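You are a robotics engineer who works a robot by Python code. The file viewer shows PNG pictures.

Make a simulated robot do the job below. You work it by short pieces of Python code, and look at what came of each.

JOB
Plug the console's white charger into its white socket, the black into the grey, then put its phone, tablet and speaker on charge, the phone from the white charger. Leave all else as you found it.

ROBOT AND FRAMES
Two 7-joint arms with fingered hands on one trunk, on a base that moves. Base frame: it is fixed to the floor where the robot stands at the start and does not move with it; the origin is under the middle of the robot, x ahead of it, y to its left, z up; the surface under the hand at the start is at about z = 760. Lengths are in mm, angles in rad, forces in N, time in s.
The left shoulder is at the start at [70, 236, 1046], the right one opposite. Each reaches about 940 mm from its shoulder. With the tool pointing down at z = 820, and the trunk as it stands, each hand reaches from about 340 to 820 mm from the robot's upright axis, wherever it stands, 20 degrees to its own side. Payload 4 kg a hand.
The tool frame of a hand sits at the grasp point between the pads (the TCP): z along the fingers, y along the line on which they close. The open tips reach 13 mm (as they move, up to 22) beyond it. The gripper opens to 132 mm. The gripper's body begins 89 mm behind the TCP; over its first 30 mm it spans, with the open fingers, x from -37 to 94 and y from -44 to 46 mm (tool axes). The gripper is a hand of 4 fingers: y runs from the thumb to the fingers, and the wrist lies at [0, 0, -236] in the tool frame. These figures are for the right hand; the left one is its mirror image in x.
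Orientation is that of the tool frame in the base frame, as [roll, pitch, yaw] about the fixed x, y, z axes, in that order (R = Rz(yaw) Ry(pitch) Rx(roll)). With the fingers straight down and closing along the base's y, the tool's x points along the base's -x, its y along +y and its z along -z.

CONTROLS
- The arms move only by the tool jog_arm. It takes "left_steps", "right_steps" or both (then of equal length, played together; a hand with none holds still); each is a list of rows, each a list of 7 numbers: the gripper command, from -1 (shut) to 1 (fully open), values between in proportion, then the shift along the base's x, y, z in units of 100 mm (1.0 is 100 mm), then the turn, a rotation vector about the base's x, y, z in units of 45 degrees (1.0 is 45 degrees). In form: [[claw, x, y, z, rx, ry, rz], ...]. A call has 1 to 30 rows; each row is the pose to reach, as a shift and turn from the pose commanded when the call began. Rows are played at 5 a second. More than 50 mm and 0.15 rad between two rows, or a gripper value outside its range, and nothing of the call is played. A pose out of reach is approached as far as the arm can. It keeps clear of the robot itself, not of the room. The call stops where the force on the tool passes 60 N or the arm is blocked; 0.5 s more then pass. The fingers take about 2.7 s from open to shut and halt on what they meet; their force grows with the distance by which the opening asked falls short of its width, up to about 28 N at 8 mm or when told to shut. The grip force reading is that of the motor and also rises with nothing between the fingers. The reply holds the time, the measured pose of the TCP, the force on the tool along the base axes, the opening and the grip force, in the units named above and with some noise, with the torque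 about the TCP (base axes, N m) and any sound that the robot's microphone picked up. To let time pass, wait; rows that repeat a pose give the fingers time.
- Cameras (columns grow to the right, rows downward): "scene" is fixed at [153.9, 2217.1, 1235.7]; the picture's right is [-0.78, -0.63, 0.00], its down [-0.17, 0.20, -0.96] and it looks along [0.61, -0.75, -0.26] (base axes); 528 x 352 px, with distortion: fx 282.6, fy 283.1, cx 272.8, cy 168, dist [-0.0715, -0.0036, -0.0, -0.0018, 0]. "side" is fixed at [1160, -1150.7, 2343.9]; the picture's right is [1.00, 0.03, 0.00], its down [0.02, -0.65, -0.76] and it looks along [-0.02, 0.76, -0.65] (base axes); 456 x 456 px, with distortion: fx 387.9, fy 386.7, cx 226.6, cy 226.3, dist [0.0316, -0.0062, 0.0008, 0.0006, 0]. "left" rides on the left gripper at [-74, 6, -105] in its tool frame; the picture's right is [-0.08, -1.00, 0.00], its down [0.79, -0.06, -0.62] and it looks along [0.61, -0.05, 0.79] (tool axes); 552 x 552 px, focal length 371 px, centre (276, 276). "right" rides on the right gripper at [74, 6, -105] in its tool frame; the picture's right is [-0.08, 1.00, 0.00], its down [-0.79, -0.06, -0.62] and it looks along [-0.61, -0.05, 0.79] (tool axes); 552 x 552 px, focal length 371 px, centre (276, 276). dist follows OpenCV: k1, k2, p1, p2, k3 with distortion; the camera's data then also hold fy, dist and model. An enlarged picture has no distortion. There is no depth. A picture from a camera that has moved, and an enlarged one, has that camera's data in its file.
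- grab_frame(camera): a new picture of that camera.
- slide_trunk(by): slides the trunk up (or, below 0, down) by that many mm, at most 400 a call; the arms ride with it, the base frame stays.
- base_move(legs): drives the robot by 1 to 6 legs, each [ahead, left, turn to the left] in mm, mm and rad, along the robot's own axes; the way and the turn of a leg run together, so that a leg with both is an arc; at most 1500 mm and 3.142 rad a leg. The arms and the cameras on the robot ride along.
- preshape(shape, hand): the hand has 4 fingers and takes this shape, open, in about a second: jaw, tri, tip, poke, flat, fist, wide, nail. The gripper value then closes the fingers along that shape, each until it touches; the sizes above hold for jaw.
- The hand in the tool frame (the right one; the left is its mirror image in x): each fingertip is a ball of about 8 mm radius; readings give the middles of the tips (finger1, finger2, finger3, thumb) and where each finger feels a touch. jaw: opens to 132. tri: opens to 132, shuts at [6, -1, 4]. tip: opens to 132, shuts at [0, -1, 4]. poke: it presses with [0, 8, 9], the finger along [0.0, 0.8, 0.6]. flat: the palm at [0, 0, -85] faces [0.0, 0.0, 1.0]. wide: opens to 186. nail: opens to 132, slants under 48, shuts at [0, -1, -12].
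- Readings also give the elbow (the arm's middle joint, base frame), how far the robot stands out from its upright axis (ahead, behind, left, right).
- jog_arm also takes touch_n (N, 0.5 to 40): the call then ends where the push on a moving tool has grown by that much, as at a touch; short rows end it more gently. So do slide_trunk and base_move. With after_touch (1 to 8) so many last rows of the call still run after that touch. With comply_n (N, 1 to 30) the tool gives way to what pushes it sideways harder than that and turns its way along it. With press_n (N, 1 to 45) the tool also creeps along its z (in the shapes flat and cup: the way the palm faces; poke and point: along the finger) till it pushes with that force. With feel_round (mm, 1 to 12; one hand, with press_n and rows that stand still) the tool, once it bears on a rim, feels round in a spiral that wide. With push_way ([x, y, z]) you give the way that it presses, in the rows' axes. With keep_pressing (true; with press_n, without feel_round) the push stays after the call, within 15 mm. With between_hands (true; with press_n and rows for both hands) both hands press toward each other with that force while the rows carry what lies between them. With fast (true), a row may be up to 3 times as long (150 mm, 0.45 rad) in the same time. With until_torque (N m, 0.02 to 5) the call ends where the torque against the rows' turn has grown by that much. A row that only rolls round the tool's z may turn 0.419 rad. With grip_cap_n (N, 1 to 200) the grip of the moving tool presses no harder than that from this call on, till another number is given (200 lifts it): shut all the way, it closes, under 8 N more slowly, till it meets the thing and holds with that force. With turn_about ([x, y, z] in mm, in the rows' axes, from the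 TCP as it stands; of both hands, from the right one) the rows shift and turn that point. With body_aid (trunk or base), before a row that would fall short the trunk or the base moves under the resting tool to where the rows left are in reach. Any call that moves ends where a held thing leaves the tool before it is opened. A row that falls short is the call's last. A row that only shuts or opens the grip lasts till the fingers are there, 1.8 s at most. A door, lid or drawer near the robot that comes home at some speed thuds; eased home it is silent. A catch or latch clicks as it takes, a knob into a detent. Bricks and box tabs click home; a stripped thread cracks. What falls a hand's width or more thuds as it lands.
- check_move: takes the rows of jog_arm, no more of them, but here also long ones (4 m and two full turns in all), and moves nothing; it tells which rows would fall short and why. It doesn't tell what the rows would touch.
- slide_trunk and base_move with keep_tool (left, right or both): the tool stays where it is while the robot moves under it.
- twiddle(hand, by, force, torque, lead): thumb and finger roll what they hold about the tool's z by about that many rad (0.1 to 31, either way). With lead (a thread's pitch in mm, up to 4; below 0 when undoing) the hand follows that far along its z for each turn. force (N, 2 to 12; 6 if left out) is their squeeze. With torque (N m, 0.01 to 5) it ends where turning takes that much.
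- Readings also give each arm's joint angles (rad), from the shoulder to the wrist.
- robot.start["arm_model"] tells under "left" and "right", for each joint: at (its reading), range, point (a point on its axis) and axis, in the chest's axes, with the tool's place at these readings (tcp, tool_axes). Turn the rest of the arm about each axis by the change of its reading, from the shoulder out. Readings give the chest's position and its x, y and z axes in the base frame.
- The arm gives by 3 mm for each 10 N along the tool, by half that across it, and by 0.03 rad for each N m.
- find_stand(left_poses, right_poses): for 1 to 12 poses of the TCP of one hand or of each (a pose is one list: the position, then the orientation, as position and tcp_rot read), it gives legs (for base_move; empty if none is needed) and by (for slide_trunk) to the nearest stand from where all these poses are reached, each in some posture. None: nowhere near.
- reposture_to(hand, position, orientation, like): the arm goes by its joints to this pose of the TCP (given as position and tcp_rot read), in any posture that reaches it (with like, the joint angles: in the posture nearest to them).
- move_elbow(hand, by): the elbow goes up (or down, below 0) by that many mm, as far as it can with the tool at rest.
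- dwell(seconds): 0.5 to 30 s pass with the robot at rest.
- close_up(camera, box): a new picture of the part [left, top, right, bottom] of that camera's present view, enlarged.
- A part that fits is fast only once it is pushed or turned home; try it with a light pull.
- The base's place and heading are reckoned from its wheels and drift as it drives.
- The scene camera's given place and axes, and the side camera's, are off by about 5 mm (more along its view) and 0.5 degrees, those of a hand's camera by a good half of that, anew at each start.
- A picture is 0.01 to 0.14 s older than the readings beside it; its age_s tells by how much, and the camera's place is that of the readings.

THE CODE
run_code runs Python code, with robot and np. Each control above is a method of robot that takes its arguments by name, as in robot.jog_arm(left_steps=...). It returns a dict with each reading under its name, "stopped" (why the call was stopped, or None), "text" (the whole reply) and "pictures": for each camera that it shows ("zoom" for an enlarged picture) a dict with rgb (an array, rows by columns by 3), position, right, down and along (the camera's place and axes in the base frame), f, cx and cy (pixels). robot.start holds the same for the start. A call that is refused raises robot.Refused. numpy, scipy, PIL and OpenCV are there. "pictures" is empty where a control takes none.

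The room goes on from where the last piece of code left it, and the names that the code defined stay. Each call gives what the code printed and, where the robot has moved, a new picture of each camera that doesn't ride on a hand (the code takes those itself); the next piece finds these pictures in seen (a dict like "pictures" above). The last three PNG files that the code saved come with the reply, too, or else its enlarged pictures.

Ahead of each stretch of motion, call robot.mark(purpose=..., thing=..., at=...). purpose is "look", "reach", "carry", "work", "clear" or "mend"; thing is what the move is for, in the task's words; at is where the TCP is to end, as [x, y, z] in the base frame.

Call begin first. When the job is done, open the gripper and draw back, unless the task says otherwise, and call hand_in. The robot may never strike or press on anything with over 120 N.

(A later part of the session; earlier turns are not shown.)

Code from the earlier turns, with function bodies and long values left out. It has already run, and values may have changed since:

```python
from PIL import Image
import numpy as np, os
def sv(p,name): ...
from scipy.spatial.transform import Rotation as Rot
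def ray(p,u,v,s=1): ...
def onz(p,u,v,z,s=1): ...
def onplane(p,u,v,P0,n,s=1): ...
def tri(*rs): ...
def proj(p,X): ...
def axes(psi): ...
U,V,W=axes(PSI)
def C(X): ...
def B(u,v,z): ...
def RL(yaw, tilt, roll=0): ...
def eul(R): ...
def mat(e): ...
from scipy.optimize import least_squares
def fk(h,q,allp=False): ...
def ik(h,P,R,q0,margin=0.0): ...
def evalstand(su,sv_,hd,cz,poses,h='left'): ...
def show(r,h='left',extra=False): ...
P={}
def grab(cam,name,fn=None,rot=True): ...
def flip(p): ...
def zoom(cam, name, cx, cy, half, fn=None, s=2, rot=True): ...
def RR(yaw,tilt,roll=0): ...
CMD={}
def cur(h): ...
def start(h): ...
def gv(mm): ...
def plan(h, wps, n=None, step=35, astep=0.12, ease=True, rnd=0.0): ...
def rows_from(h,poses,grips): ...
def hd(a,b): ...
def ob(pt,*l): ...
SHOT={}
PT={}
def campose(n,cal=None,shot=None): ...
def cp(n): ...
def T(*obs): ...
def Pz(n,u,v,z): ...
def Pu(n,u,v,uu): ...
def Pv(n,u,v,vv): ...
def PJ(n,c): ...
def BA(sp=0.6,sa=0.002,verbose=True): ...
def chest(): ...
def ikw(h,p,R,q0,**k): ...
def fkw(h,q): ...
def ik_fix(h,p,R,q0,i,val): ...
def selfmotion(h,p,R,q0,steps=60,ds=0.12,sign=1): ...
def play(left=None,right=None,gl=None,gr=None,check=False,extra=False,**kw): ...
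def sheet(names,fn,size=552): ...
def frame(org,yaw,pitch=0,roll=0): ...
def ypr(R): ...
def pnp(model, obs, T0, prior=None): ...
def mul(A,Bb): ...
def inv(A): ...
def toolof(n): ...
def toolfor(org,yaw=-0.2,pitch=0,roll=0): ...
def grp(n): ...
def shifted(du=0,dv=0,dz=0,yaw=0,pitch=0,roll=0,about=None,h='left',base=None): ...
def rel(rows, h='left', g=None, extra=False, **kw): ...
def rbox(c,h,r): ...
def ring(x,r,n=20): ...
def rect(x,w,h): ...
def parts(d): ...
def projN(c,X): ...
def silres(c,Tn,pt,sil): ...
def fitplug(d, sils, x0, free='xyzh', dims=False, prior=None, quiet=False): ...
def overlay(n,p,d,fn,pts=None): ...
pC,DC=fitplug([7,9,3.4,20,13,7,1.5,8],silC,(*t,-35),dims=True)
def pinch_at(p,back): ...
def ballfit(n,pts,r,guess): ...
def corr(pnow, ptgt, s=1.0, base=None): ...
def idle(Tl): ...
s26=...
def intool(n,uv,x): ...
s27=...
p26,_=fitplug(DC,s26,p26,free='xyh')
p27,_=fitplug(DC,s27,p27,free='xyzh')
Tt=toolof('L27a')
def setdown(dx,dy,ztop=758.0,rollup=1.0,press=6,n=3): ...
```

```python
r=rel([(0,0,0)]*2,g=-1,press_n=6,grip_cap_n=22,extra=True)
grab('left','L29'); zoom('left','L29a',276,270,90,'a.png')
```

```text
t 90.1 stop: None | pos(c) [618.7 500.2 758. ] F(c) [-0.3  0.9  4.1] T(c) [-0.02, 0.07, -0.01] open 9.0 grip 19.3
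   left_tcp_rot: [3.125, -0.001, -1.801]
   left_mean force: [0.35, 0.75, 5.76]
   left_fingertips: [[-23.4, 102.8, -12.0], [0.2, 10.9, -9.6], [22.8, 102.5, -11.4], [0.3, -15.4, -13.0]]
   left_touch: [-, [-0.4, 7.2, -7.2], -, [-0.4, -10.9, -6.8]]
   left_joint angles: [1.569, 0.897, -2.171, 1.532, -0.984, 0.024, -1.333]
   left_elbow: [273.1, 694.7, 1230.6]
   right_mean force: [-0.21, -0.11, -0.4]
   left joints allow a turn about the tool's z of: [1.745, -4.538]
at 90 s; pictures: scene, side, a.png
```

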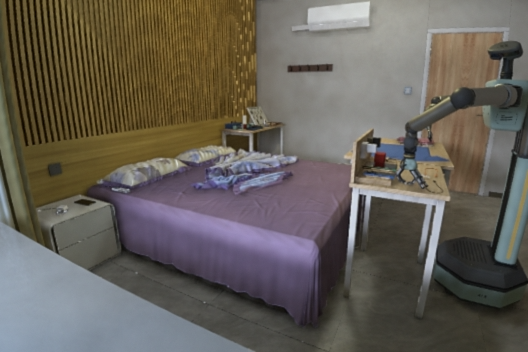

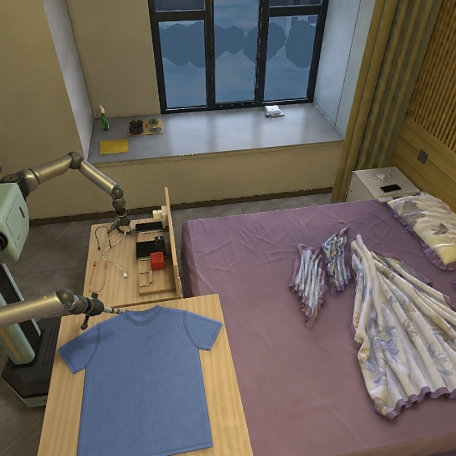

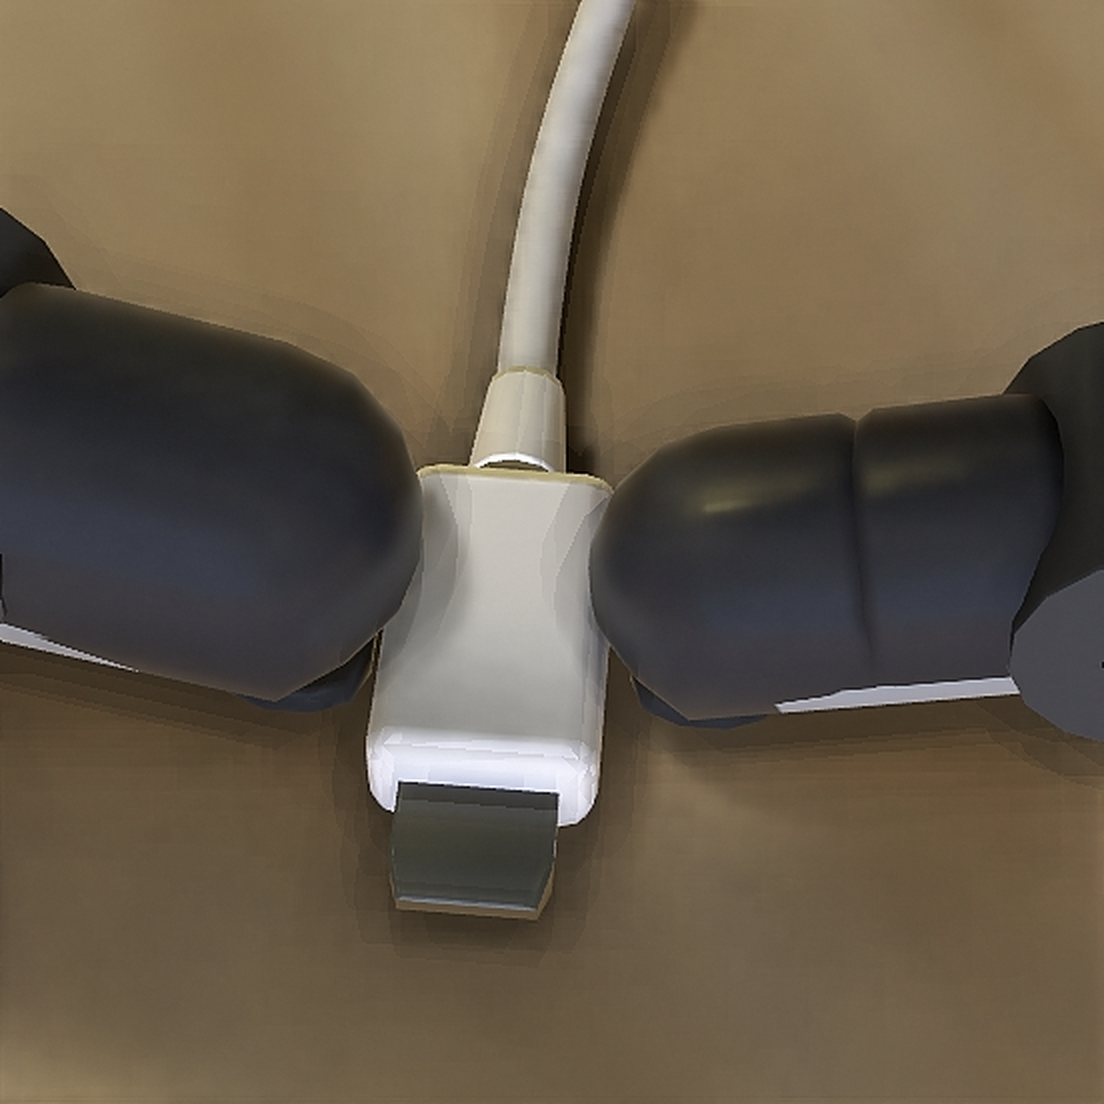

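```python
s29={'L29a':{'b':[(367,750),(371,790),(390,810),(575,825),(597,800),(604,720),(374,690),(440,465),(590,476),(608,650)],'m':[(390,865),(397,908),(470,913),(536,919),(553,885),(394,825),(556,835)],'r':[(490,385),(470,460),(564,385),(566,465)]}}
p29,_=fitplug(DC,s29,(*p27[:4],0,0),free='xyzhpr',prior=[5,5,0.7,5,2,3])
INH=mul(inv(toolof('L29a')),frame(p29[:3],*p29[3:])); print(INH[0],Rot.from_matrix(INH[1]).as_euler('xyz',degrees=True))
robot.mark(purpose='carry',thing='white cable, USB-C plug to the phone',at=B(655,495,790).tolist())
p0,R0_=start('left'); tg=toolfor((672,496.4,797.5),4,0,2.5)
pl=[(p0+W*5,R0_),(p0+W*13,R0_)]
CMD['left']=pl[-1]; pl+=plan('left',[toolfor((635,510,796),52),toolfor((655,499,799),14,0,2),tg],rnd=0.8,astep=0.13); CMD.pop('left')
CMD['left']=(p0,R0_); print(len(pl),idle(tg)); play(pl,extra=True)
grab('left','L30','a.png'); zoom('left','L30a',276,340,130,'b.png'); zoom('right','R3r',175,262,46,'c.png');
```

```text
fit rms 0.97 pose [628.84, 515.49, 765.38, 64.26, 0.89, -0.16] sd [0.08, 0.23, 0.43, 0.15, 0.48, 0.83] 
[-18.4  -1.   -8.4] [178.8   0.9 179.9]
12 [array([625.1, 572.9, 791.4]), array([671. , 576.1, 790.7])]
t 93.0 stop: None | pos(c) [653.8 495.9 786.2] F(c) [-1.  -0.5 -0.1] T(c) [-0.03, 0.01, -0.01] open 5.0 grip 22.2
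   left_tcp_rot: [3.075, -0.02, -2.85]
   left_fingertips: [[-22.6, 78.1, 3.8], [-0.6, 9.3, -10.8], [22.9, 77.6, 2.6], [-0.2, -14.2, -13.0]]
   left_touch: [-, [-0.4, 5.1, -6.2], -, [-0.6, -7.8, -7.2]]
   left_joint angles: [1.658, 0.789, -2.224, 1.457, -1.045, 0.089, -2.349]
   left_elbow: [305.6, 671.5, 1248.9]
   left joints allow a turn about the tool's z of: [0.698, -5.585]
   off aim [ 0.4 -0.7 -3.3] [0.07, 0.23, 0.05]
at 93 s; pictures: scene, side, a.png, b.png, c.png
```

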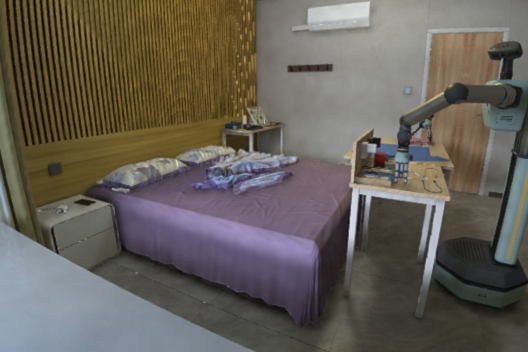

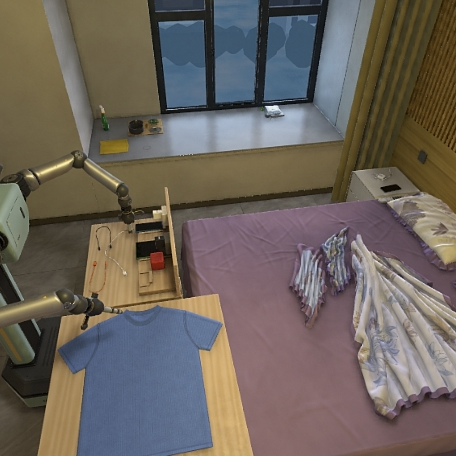

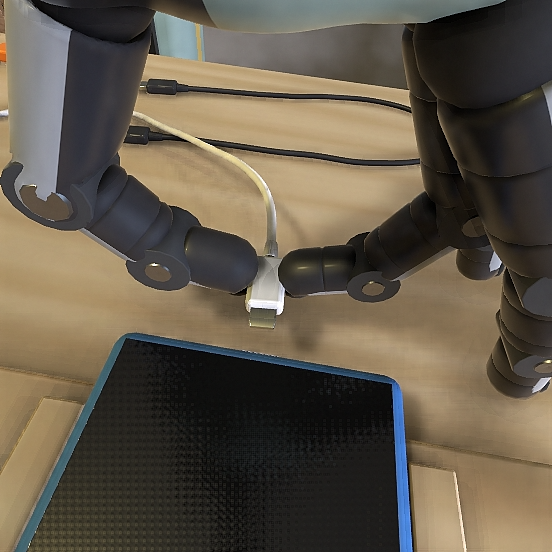

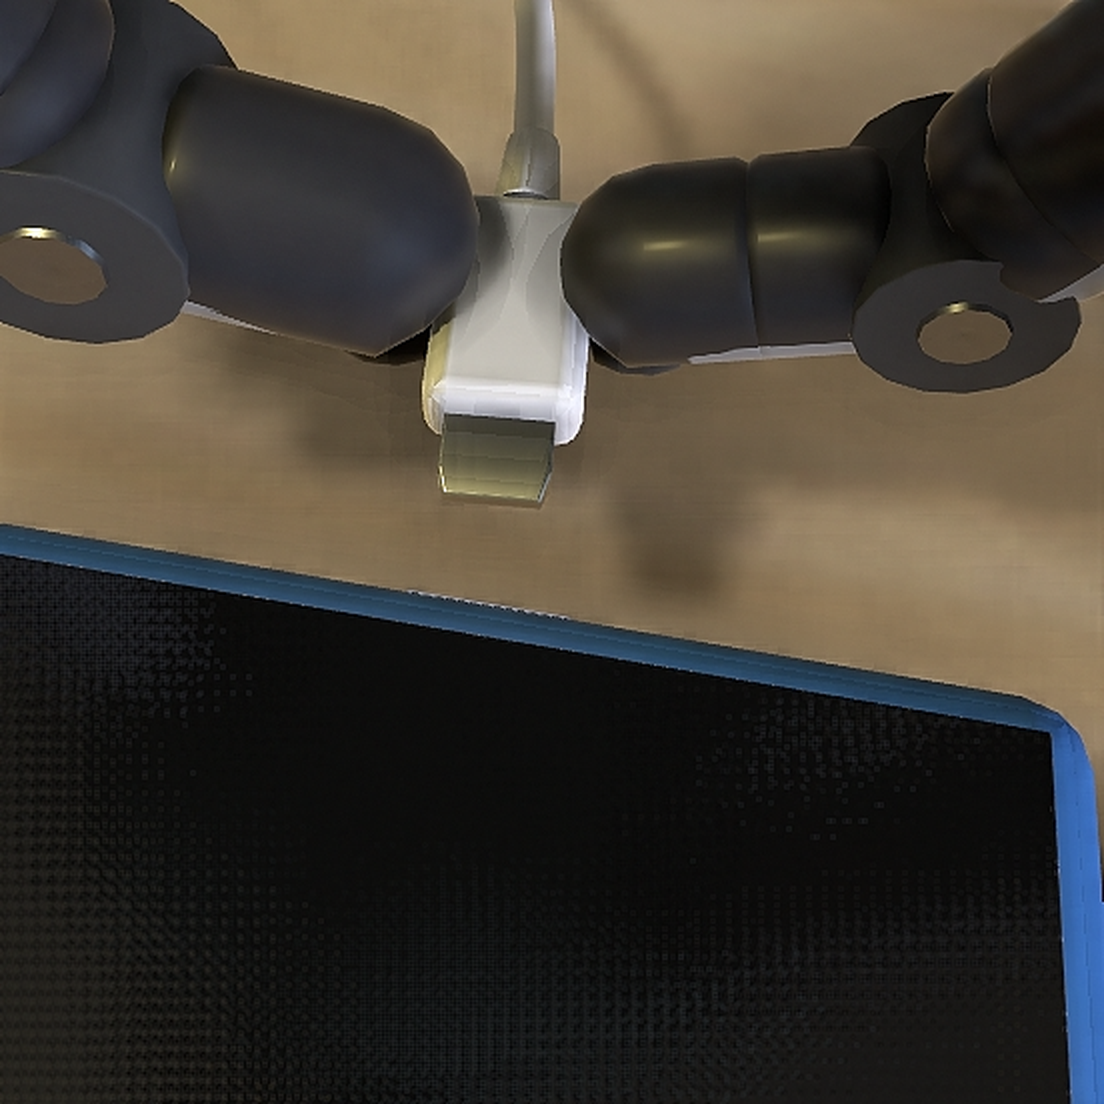

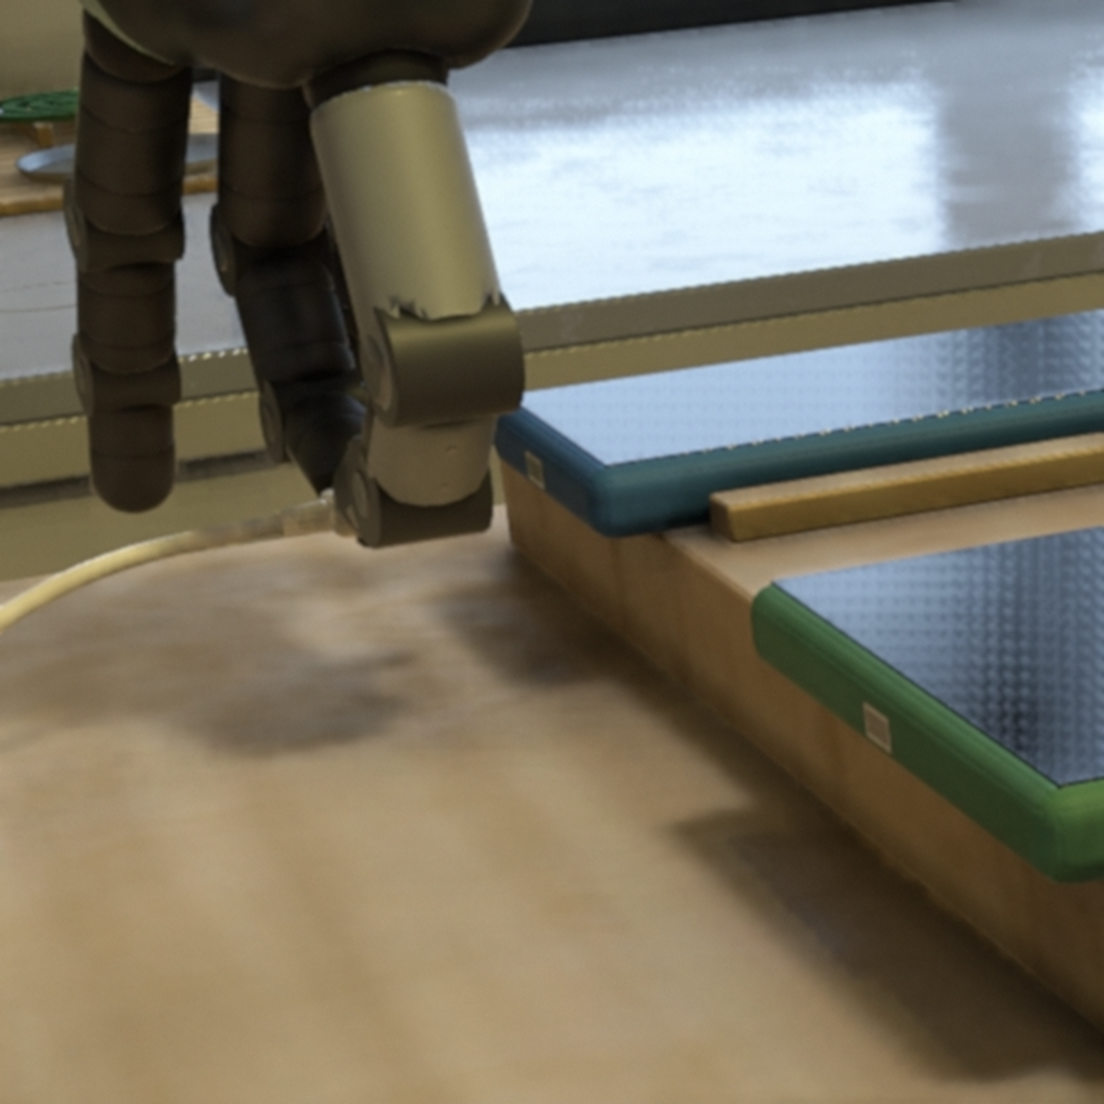

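```python
zoom('left','L30b',266,305,60,'a.png'); zoom('left','L30c',130,345,46,'b.png');
```

```text
at 93 s; pictures: a.png, b.png
```

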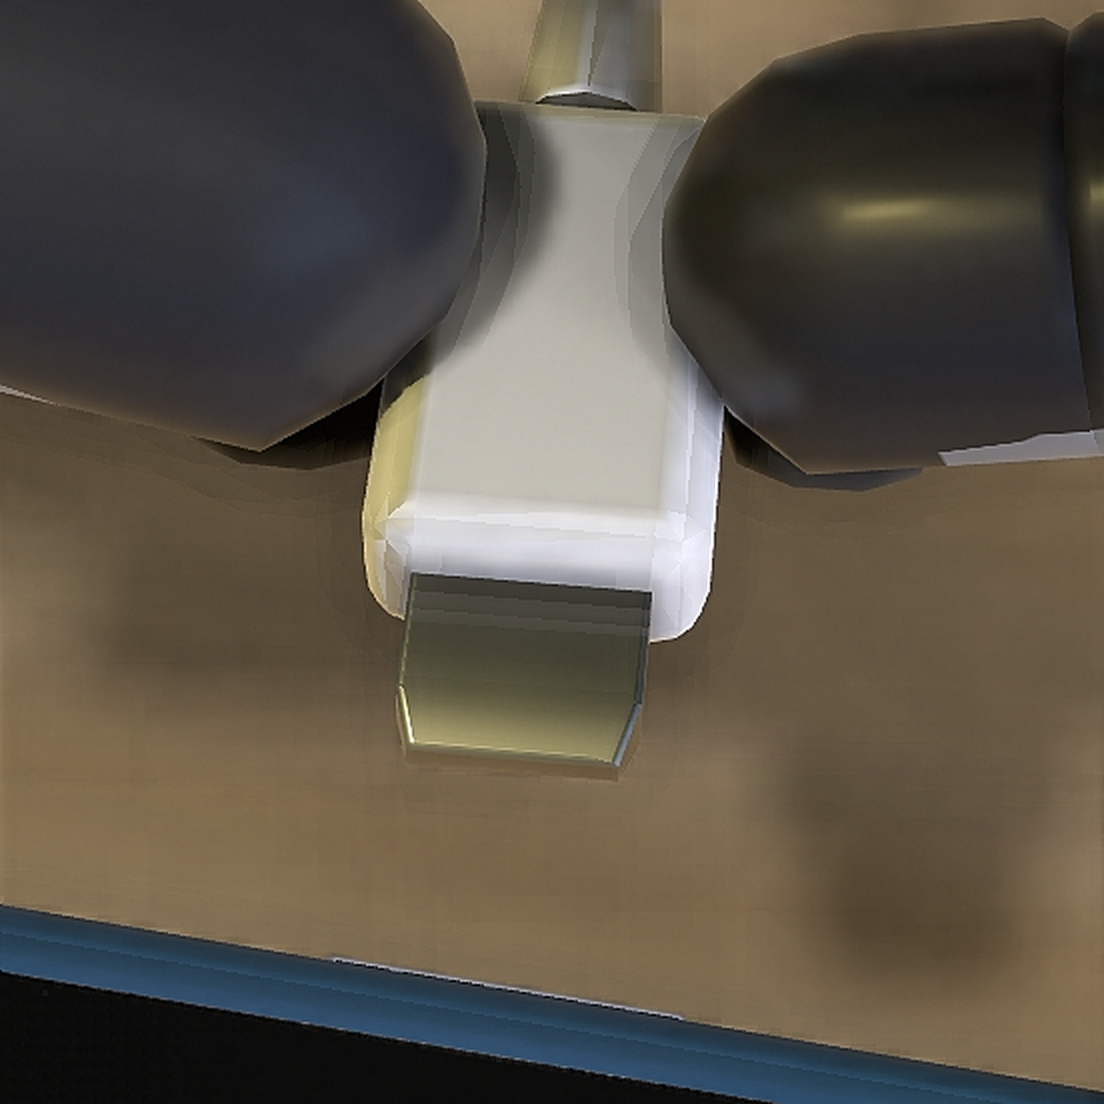

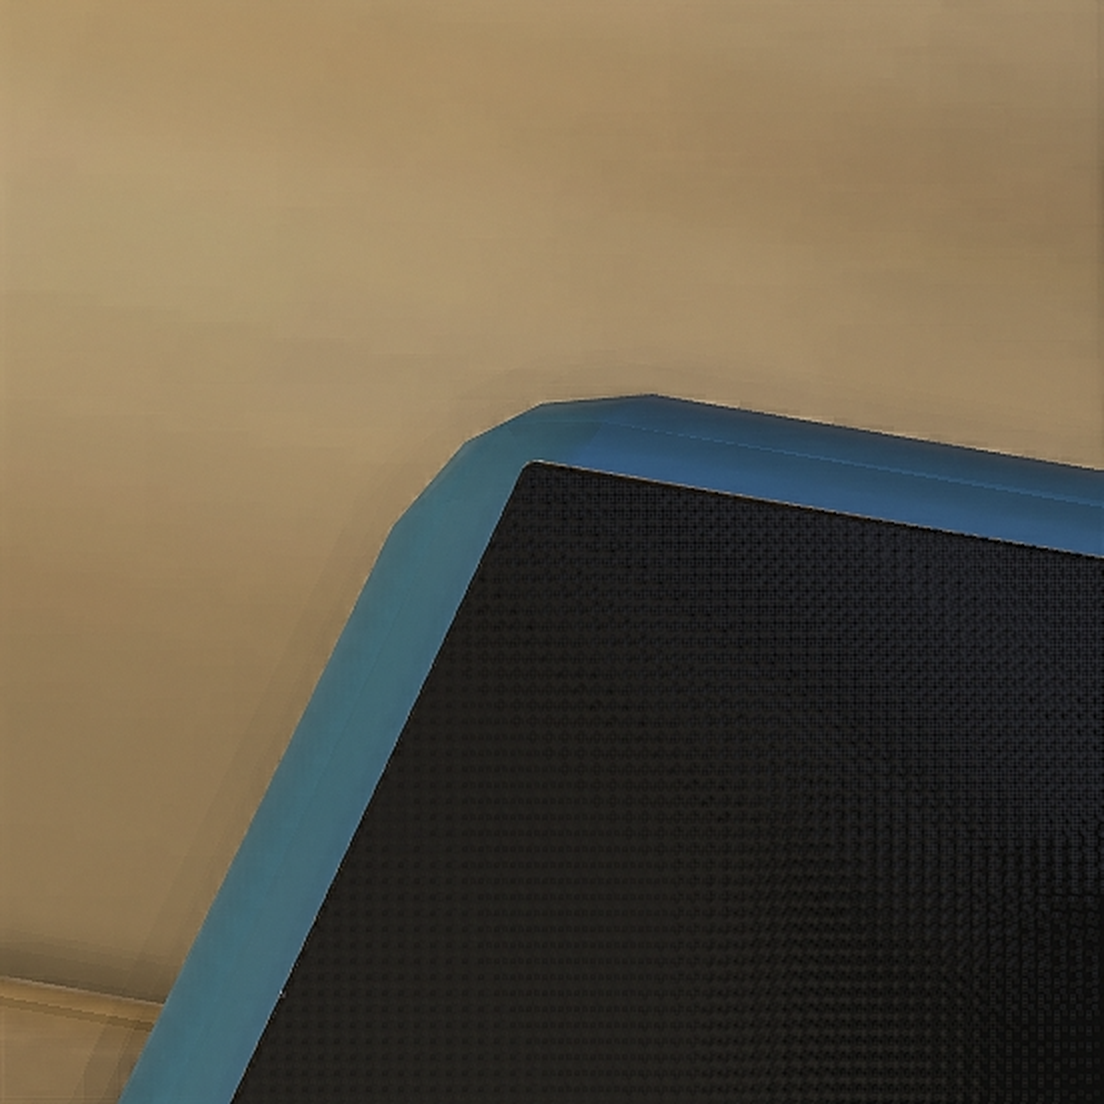

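```python
s30={'L30b':{'b':[(362,525),(368,575),(385,607),(403,617),(665,641),(698,625),(711,570),(722,420),(375,440),(500,101),(590,108),(690,115)],'m':[(396,705),(405,762),(510,770),(617,779),(641,733),(404,630),(648,650)],'r':[(541,5),(522,98),(660,10),(662,105)]}}
ob('pscrFR',('L30c',529,459)); ob('pscrFL',('L30a',1051,732))
ob('pportTR',('L30b',331,958),('L24a',608,341),('L25a',620,389),('L27b',464,7)); ob('pportTL',('L30b',684,1017),('L24a',461,335),('L25a',427,415),('L27b',474,217))
ob('pport',('R3r',535,469)); ob('tport',('R3r',877,727)); ob('tscrFR',('R3r',1060,786)); ob('tscrFL',('R3r',772,582)); ob('pscrFR',('R3r',606,465))
BA(verbose=False)
for k in('pport','pportTR','pportTL','pscrFR','pscrFL','tport'): print(k,PT[k])
print(SHOT['L30'][:3])
Tn=mul(toolof('L30b'),INH); x0=list(C(Tn[0]))+ypr(Tn[1]); print(np.round(x0,1))
p30,_=fitplug(DC,s30,x0,free='xyzhpr',prior=[3,3,2,8,8,20]); overlay('L30b',p30,DC,'a.png')
```

```text
pport [683.8 495.8 796.5]
pportTR [683.9 490.3 798.9]
pportTL [683.9 501.1 798.9]
pscrFR [687.9 460.2 803. ]
pscrFL [688.4 531.1 803.1]
tport [682.7 295.7 796.7]
[ 0.2  0.5 -0.1]
[673.5 493.9 794.9   3.9  -0.1   2.6]
fit rms 1.43 pose [673.96, 494.33, 795.33, 3.76, 0.29, 2.29] sd [0.25, 0.04, 0.47, 0.09, 0.5, 0.7]
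at 93 s; pictures: a.png
```

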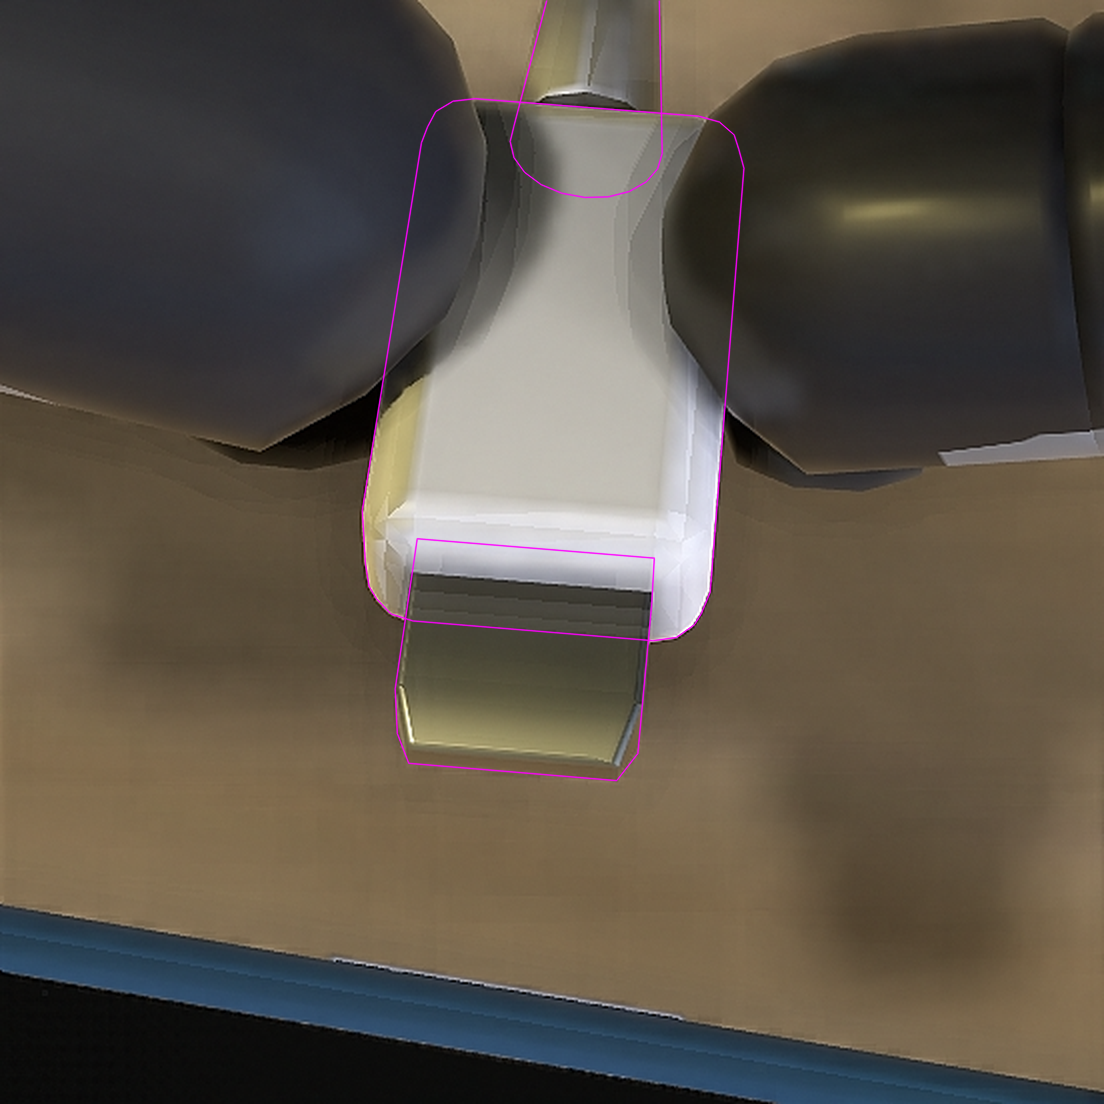

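```python
robot.mark(purpose='work',thing='white cable into the phone',at=B(672,495,788).tolist())
INH=mul(inv(toolof('L30b')),frame(p30[:3],*p30[3:]))
tgt=(681.3,495.7,796.4,4,0,2.3)
play([corr(p30,tgt,s) for s in(0.6,1)])
grab('left','L31'); zoom('left','L31b',266,305,60,'a.png'); zoom('right','R3s',175,262,46,'c.png'); zoom('left','L31a',276,340,135,'b.png')
Tn=mul(toolof('L31b'),INH); print(C(Tn[0]),ypr(Tn[1]))
```

```text
t 93.8 stop: None | pos(c) [660.4 497.3 787.3] F(c) [0.1 1.1 0.3] T(c) [0.04, 0.04, -0.02] open 5.0 grip 21.9
   left_touch: [-, [-0.4, 5.4, -5.7], -, [-0.1, -8.5, -7.4]]
   left joints allow a turn about the tool's z of: [0.698, -5.585]
   off aim [-0.3 -0.6 -3.3] [0.03, -0.07, 0.26]
[680.4 497.  795.9] [np.float64(4.18), np.float64(0.2), np.float64(2.27)]
at 94 s; pictures: scene, side, a.png, c.png, b.png
```

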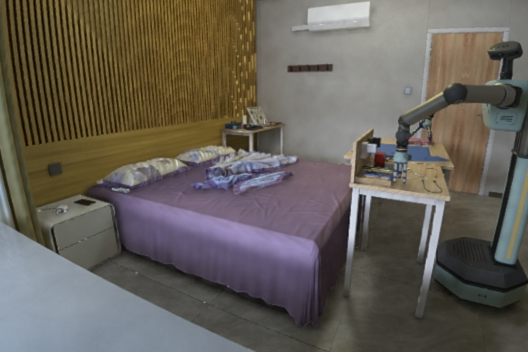

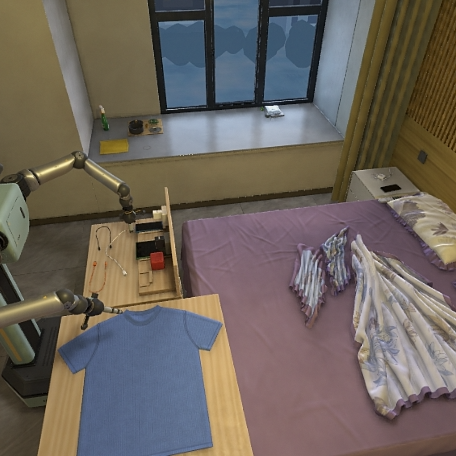

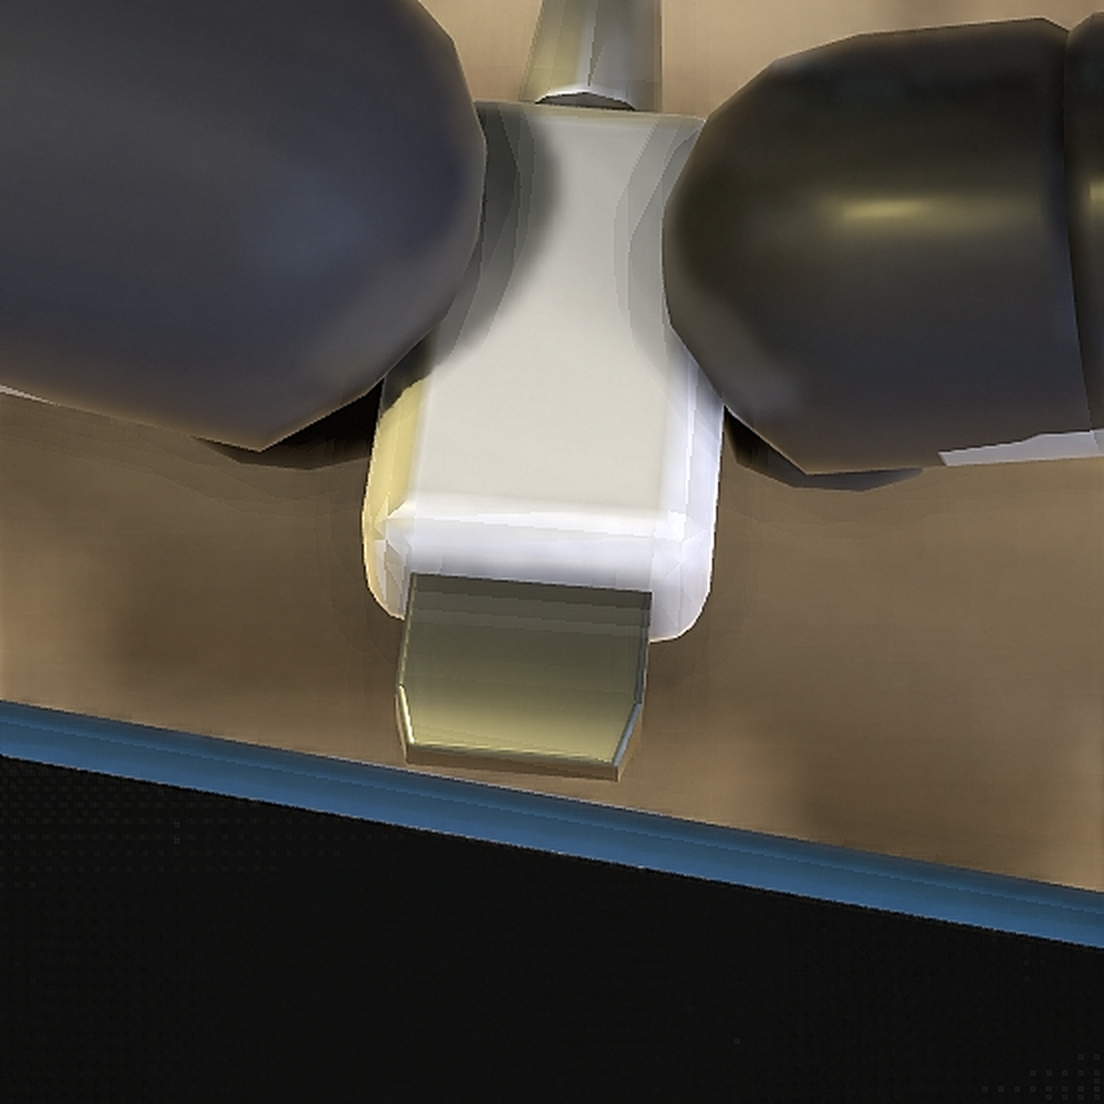

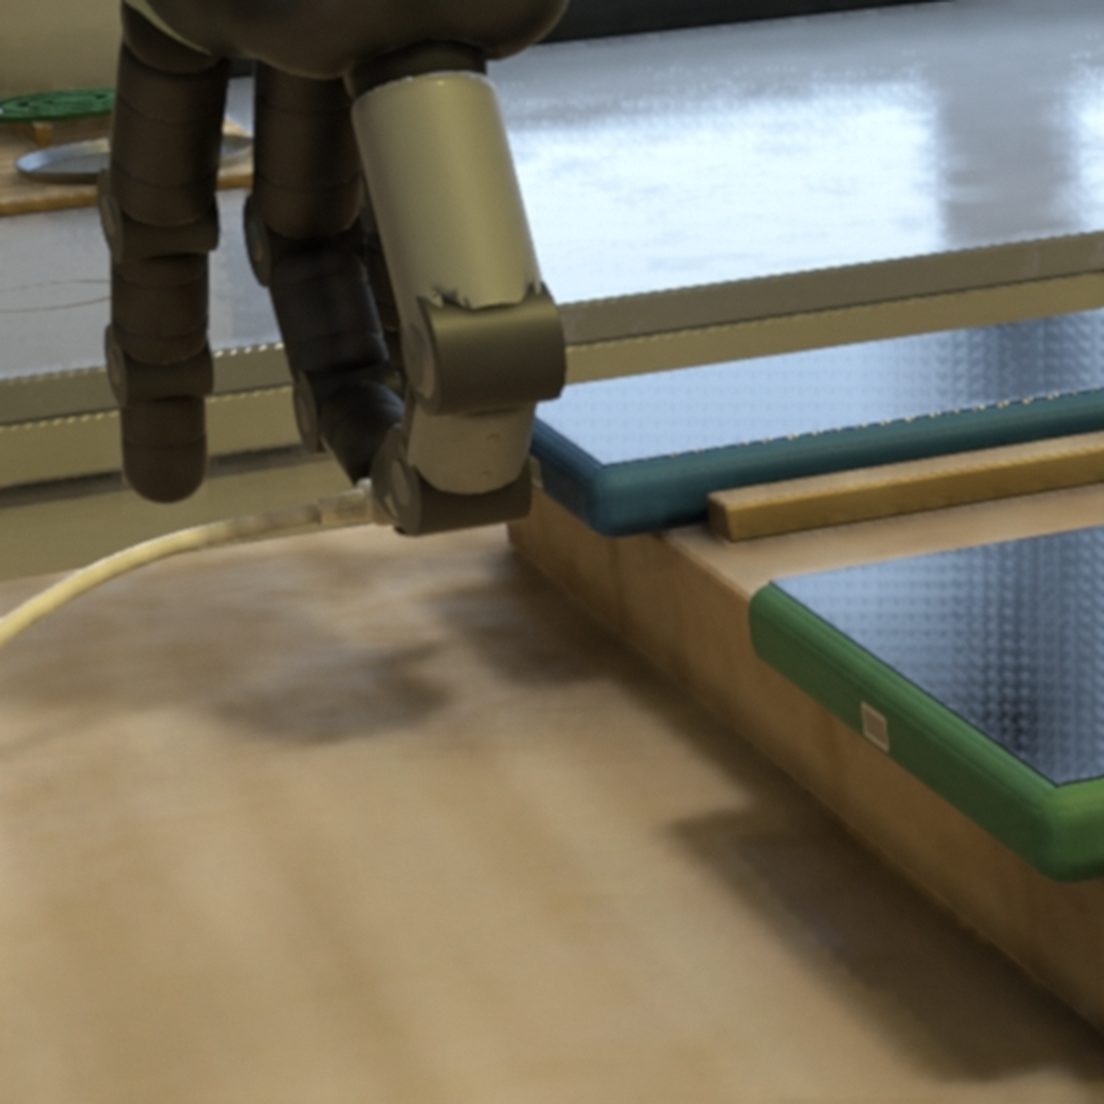

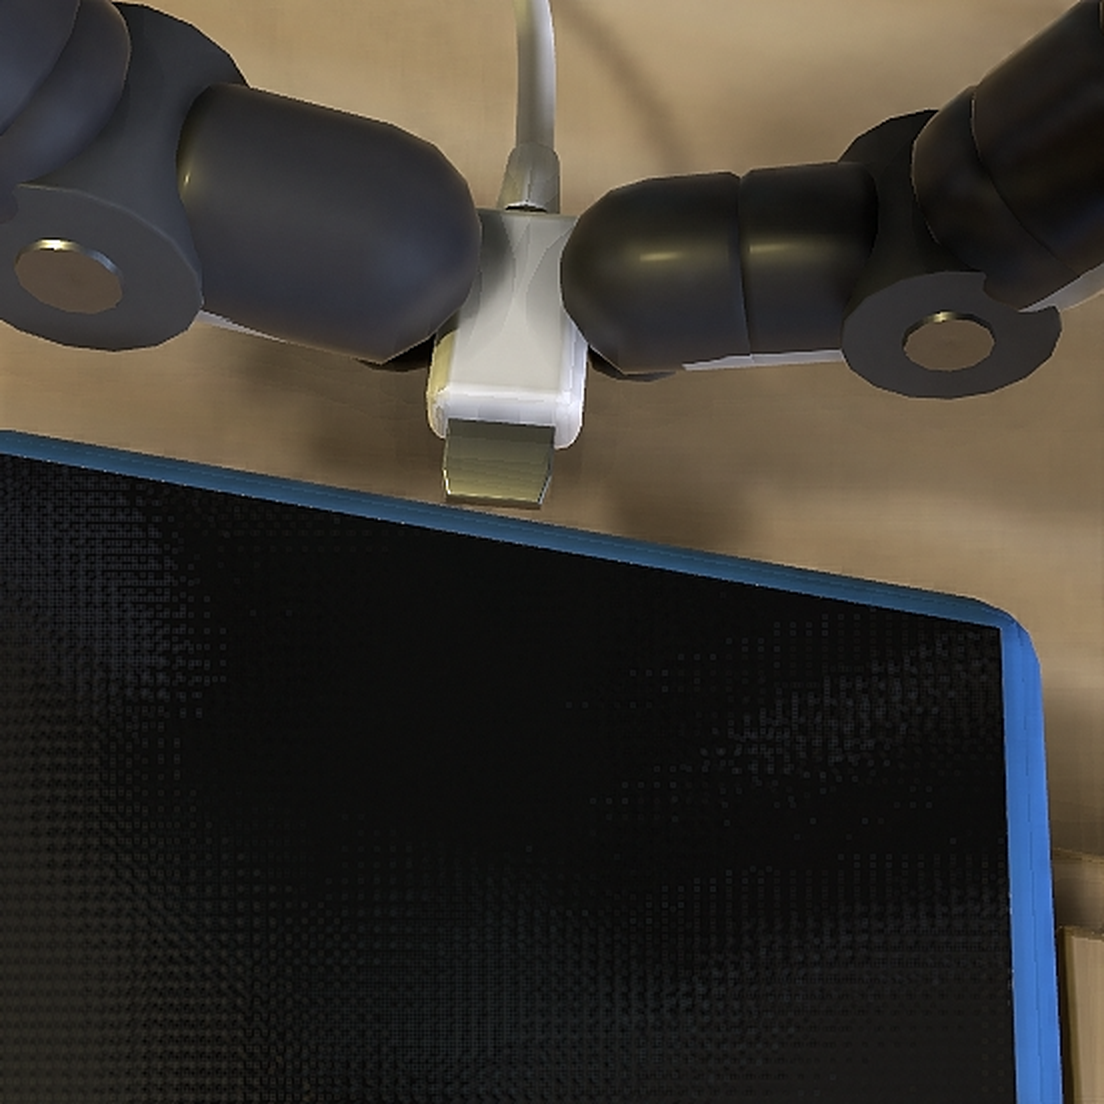

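```python
def shotfix(obs,sp=0.6,sa=0.002):
    g=grp(obs[0][0])
    def f(s):
        res=[]
        for n,k,u,v in obs:
            o,Rc=campose(n,None,s); q=Rc.T@(B(*(PT[k] if isinstance(k,str) else k))-o); p=P[n]; sg=max(1.0,2.0*min(1,p['f']/2500))
            res+=[(p['cx']+p['f']*q[0]/q[2]-u)/sg,(p['cy']+p['f']*q[1]/q[2]-v)/sg]
        return np.r_[res,s[:3]/sp,s[3:]/sa]
    s=least_squares(f,np.zeros(6),x_scale=[1,1,1,.003,.003,.003]); SHOT[g]=s.x; print('shot',C(s.x[:3]),s.fun[:-6].round(1))
def corner(n,k,half=46,dark=True):
    q=PJ(n,PT[k]); p=zoom('left',n+'z'+k,*q,half); return p
corner('L31','pscrFR'); im=P['L31zpscrFR']['rgb']; print(PJ('L31zpscrFR',PT['pscrFR'])); Image.fromarray(im[400:700,400:700]).resize((600,600)).save('a.png')
```

```text
[546.3 552.4]
at 94 s; pictures: a.png
```

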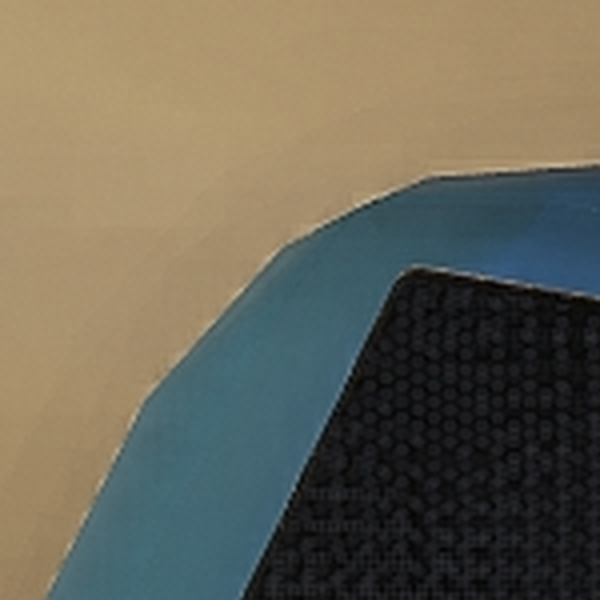

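```python
shotfix([('L31zpscrFR','pscrFR',603,532),('L31a','pscrFL',1000,628)])
Tn=mul(toolof('L31b'),INH); pn=list(C(Tn[0]))+ypr(Tn[1]); print(np.round(pn,2).tolist())
dv,dz=495.7-pn[1],796.4-pn[2]; print(dv,dz)
if abs(dv)<1.3 and abs(dz)<1.3:
    play([shifted(d,dv*0.8,dz*0.8) for d in (1,2.5,4,5.5,7,8.5,10)],touch_n=3)
    grab('left','L32'); zoom('left','L32a',266,330,150,'b.png'); zoom('left','L32b',266,305,60,'a.png')
```

```text
shot [ 0.6 -1.  -0.1] [-0.1  0.1 -0.  -0.1]
[681.04, 495.9, 795.8, 4.25, 0.24, 2.22]
-0.2034371593447304 0.6005322523925543
t 95.5 stop: stopped in row 6 (left hand): the force on the tool changed by as much as was asked; the commanded pose now lies on the row's line, as far along as the tool got | pos(c) [666.1 497.8 788.4] F(c) [-0.7 -0.4  0.6] T(c) [0.02, 0.04, 0.01] open 4.0 grip 21.7
   left_touch: [-, [-1.1, 3.9, -5.8], -, [-0.5, -7.5, -5.8]]
   left joints allow a turn about the tool's z of: [0.698, -5.585]
   stopped in row 6 (left hand): the force on the tool changed by as much as was asked; the commanded pose now lies on the row's line, as far along as the tool got
   off aim [-4.5  0.1 -2.7] [0.03, -0.07, 0.26]
at 96 s; pictures: scene, side, b.png, a.png
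```

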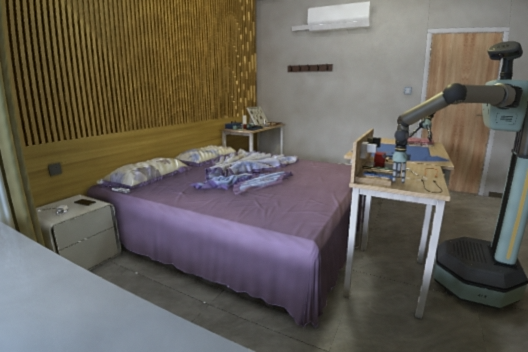

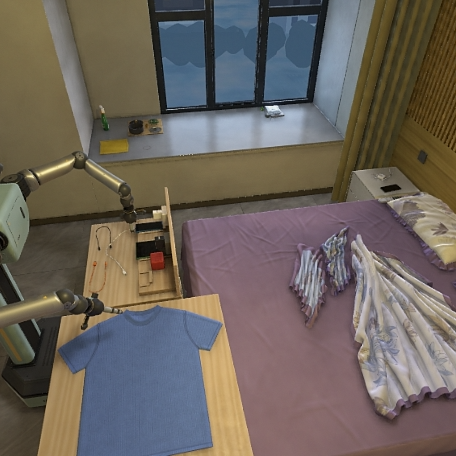

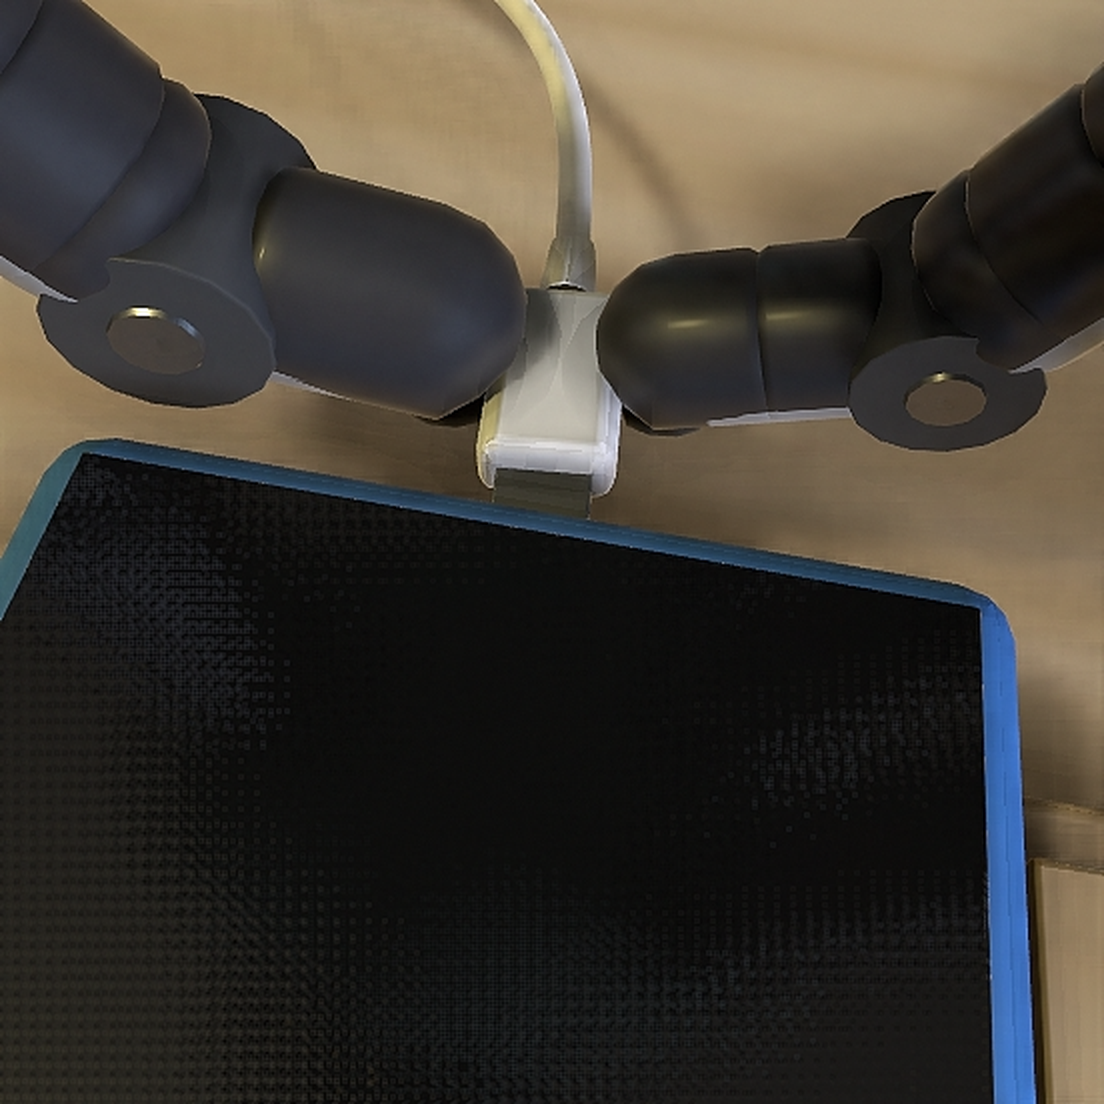

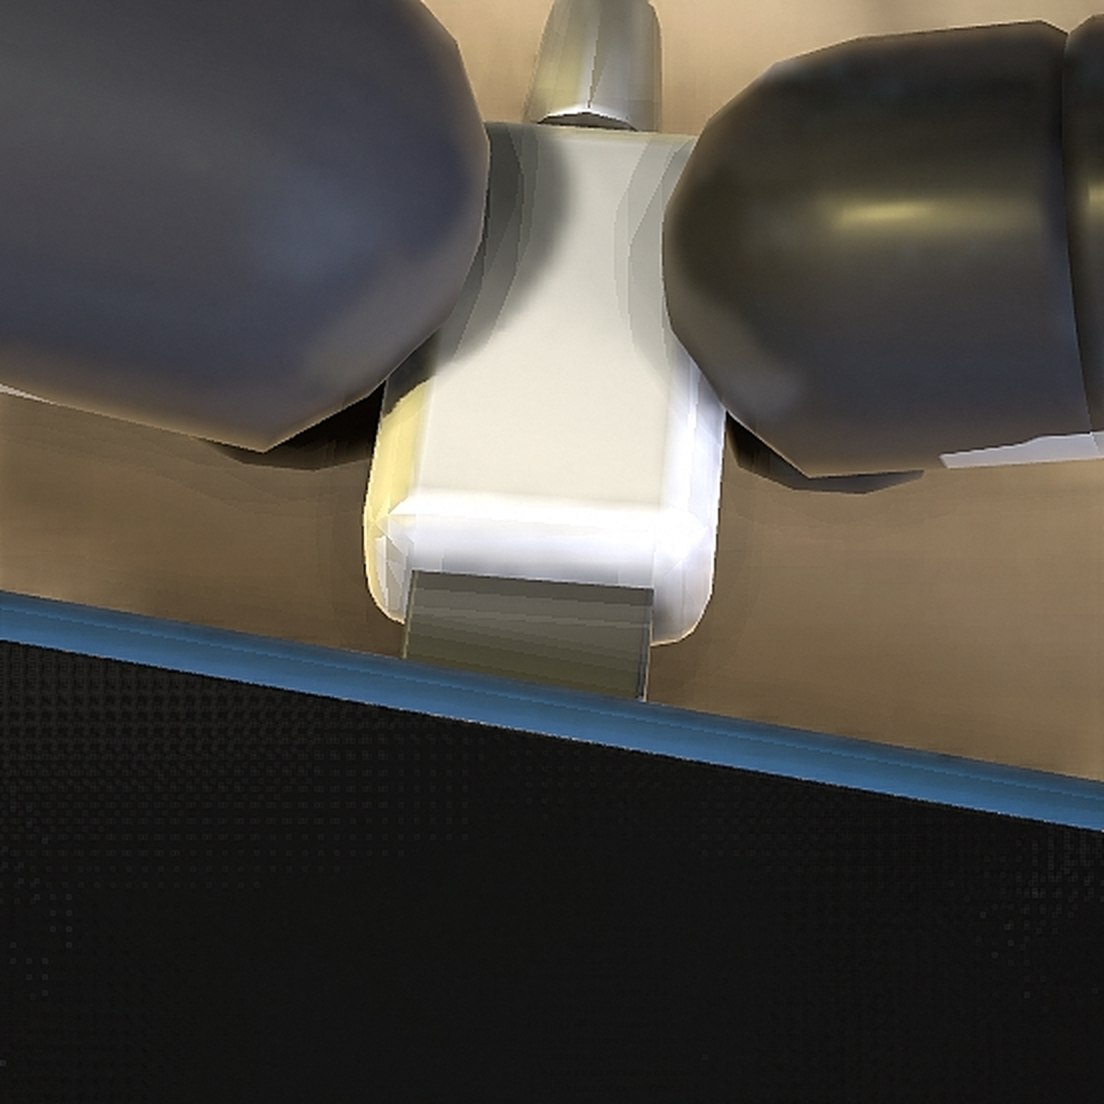

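```python
print(Pz('L32a',83,453,803.05),Pz('L32a',980,608,803.05))
s32={'L32b':{'b':[(364,525),(369,580),(386,611),(403,622),(665,645),(698,628),(712,575),(724,420),(377,440),(500,122),(590,129),(685,136)],'m':[(404,640),(649,670)],'r':[(541,25),(523,118),(660,30),(662,125)]}}
shotfix([('L32a','pscrFR',83,453),('L32a','pscrFL',980,608)],sp=1.5)
Tn=mul(toolof('L32b'),INH); x0=list(C(Tn[0]))+ypr(Tn[1]); print(np.round(x0,2).tolist())
p32,_=fitplug(DC,s32,x0,free='xyzhpr',prior=[1,1,1.5,8,8,20]); overlay('L32b',p32,DC,'a.png')
zoom('right','R3t',175,262,46,'c.png');
```

```text
[687.5 460.  803. ] [687.8 531.4 803. ]
shot [ 0.1 -0.1 -0.7] [ 0.1 -0.2 -0.1  0.2]
[685.6, 496.37, 796.79, 4.22, 0.38, 2.22]
fit rms 1.71 pose [685.46, 496.42, 796.86, 4.31, 3.51, 2.3] sd [0.22, 0.04, 0.45, 0.12, 0.55, 0.63]
at 96 s; pictures: a.png, c.png
```

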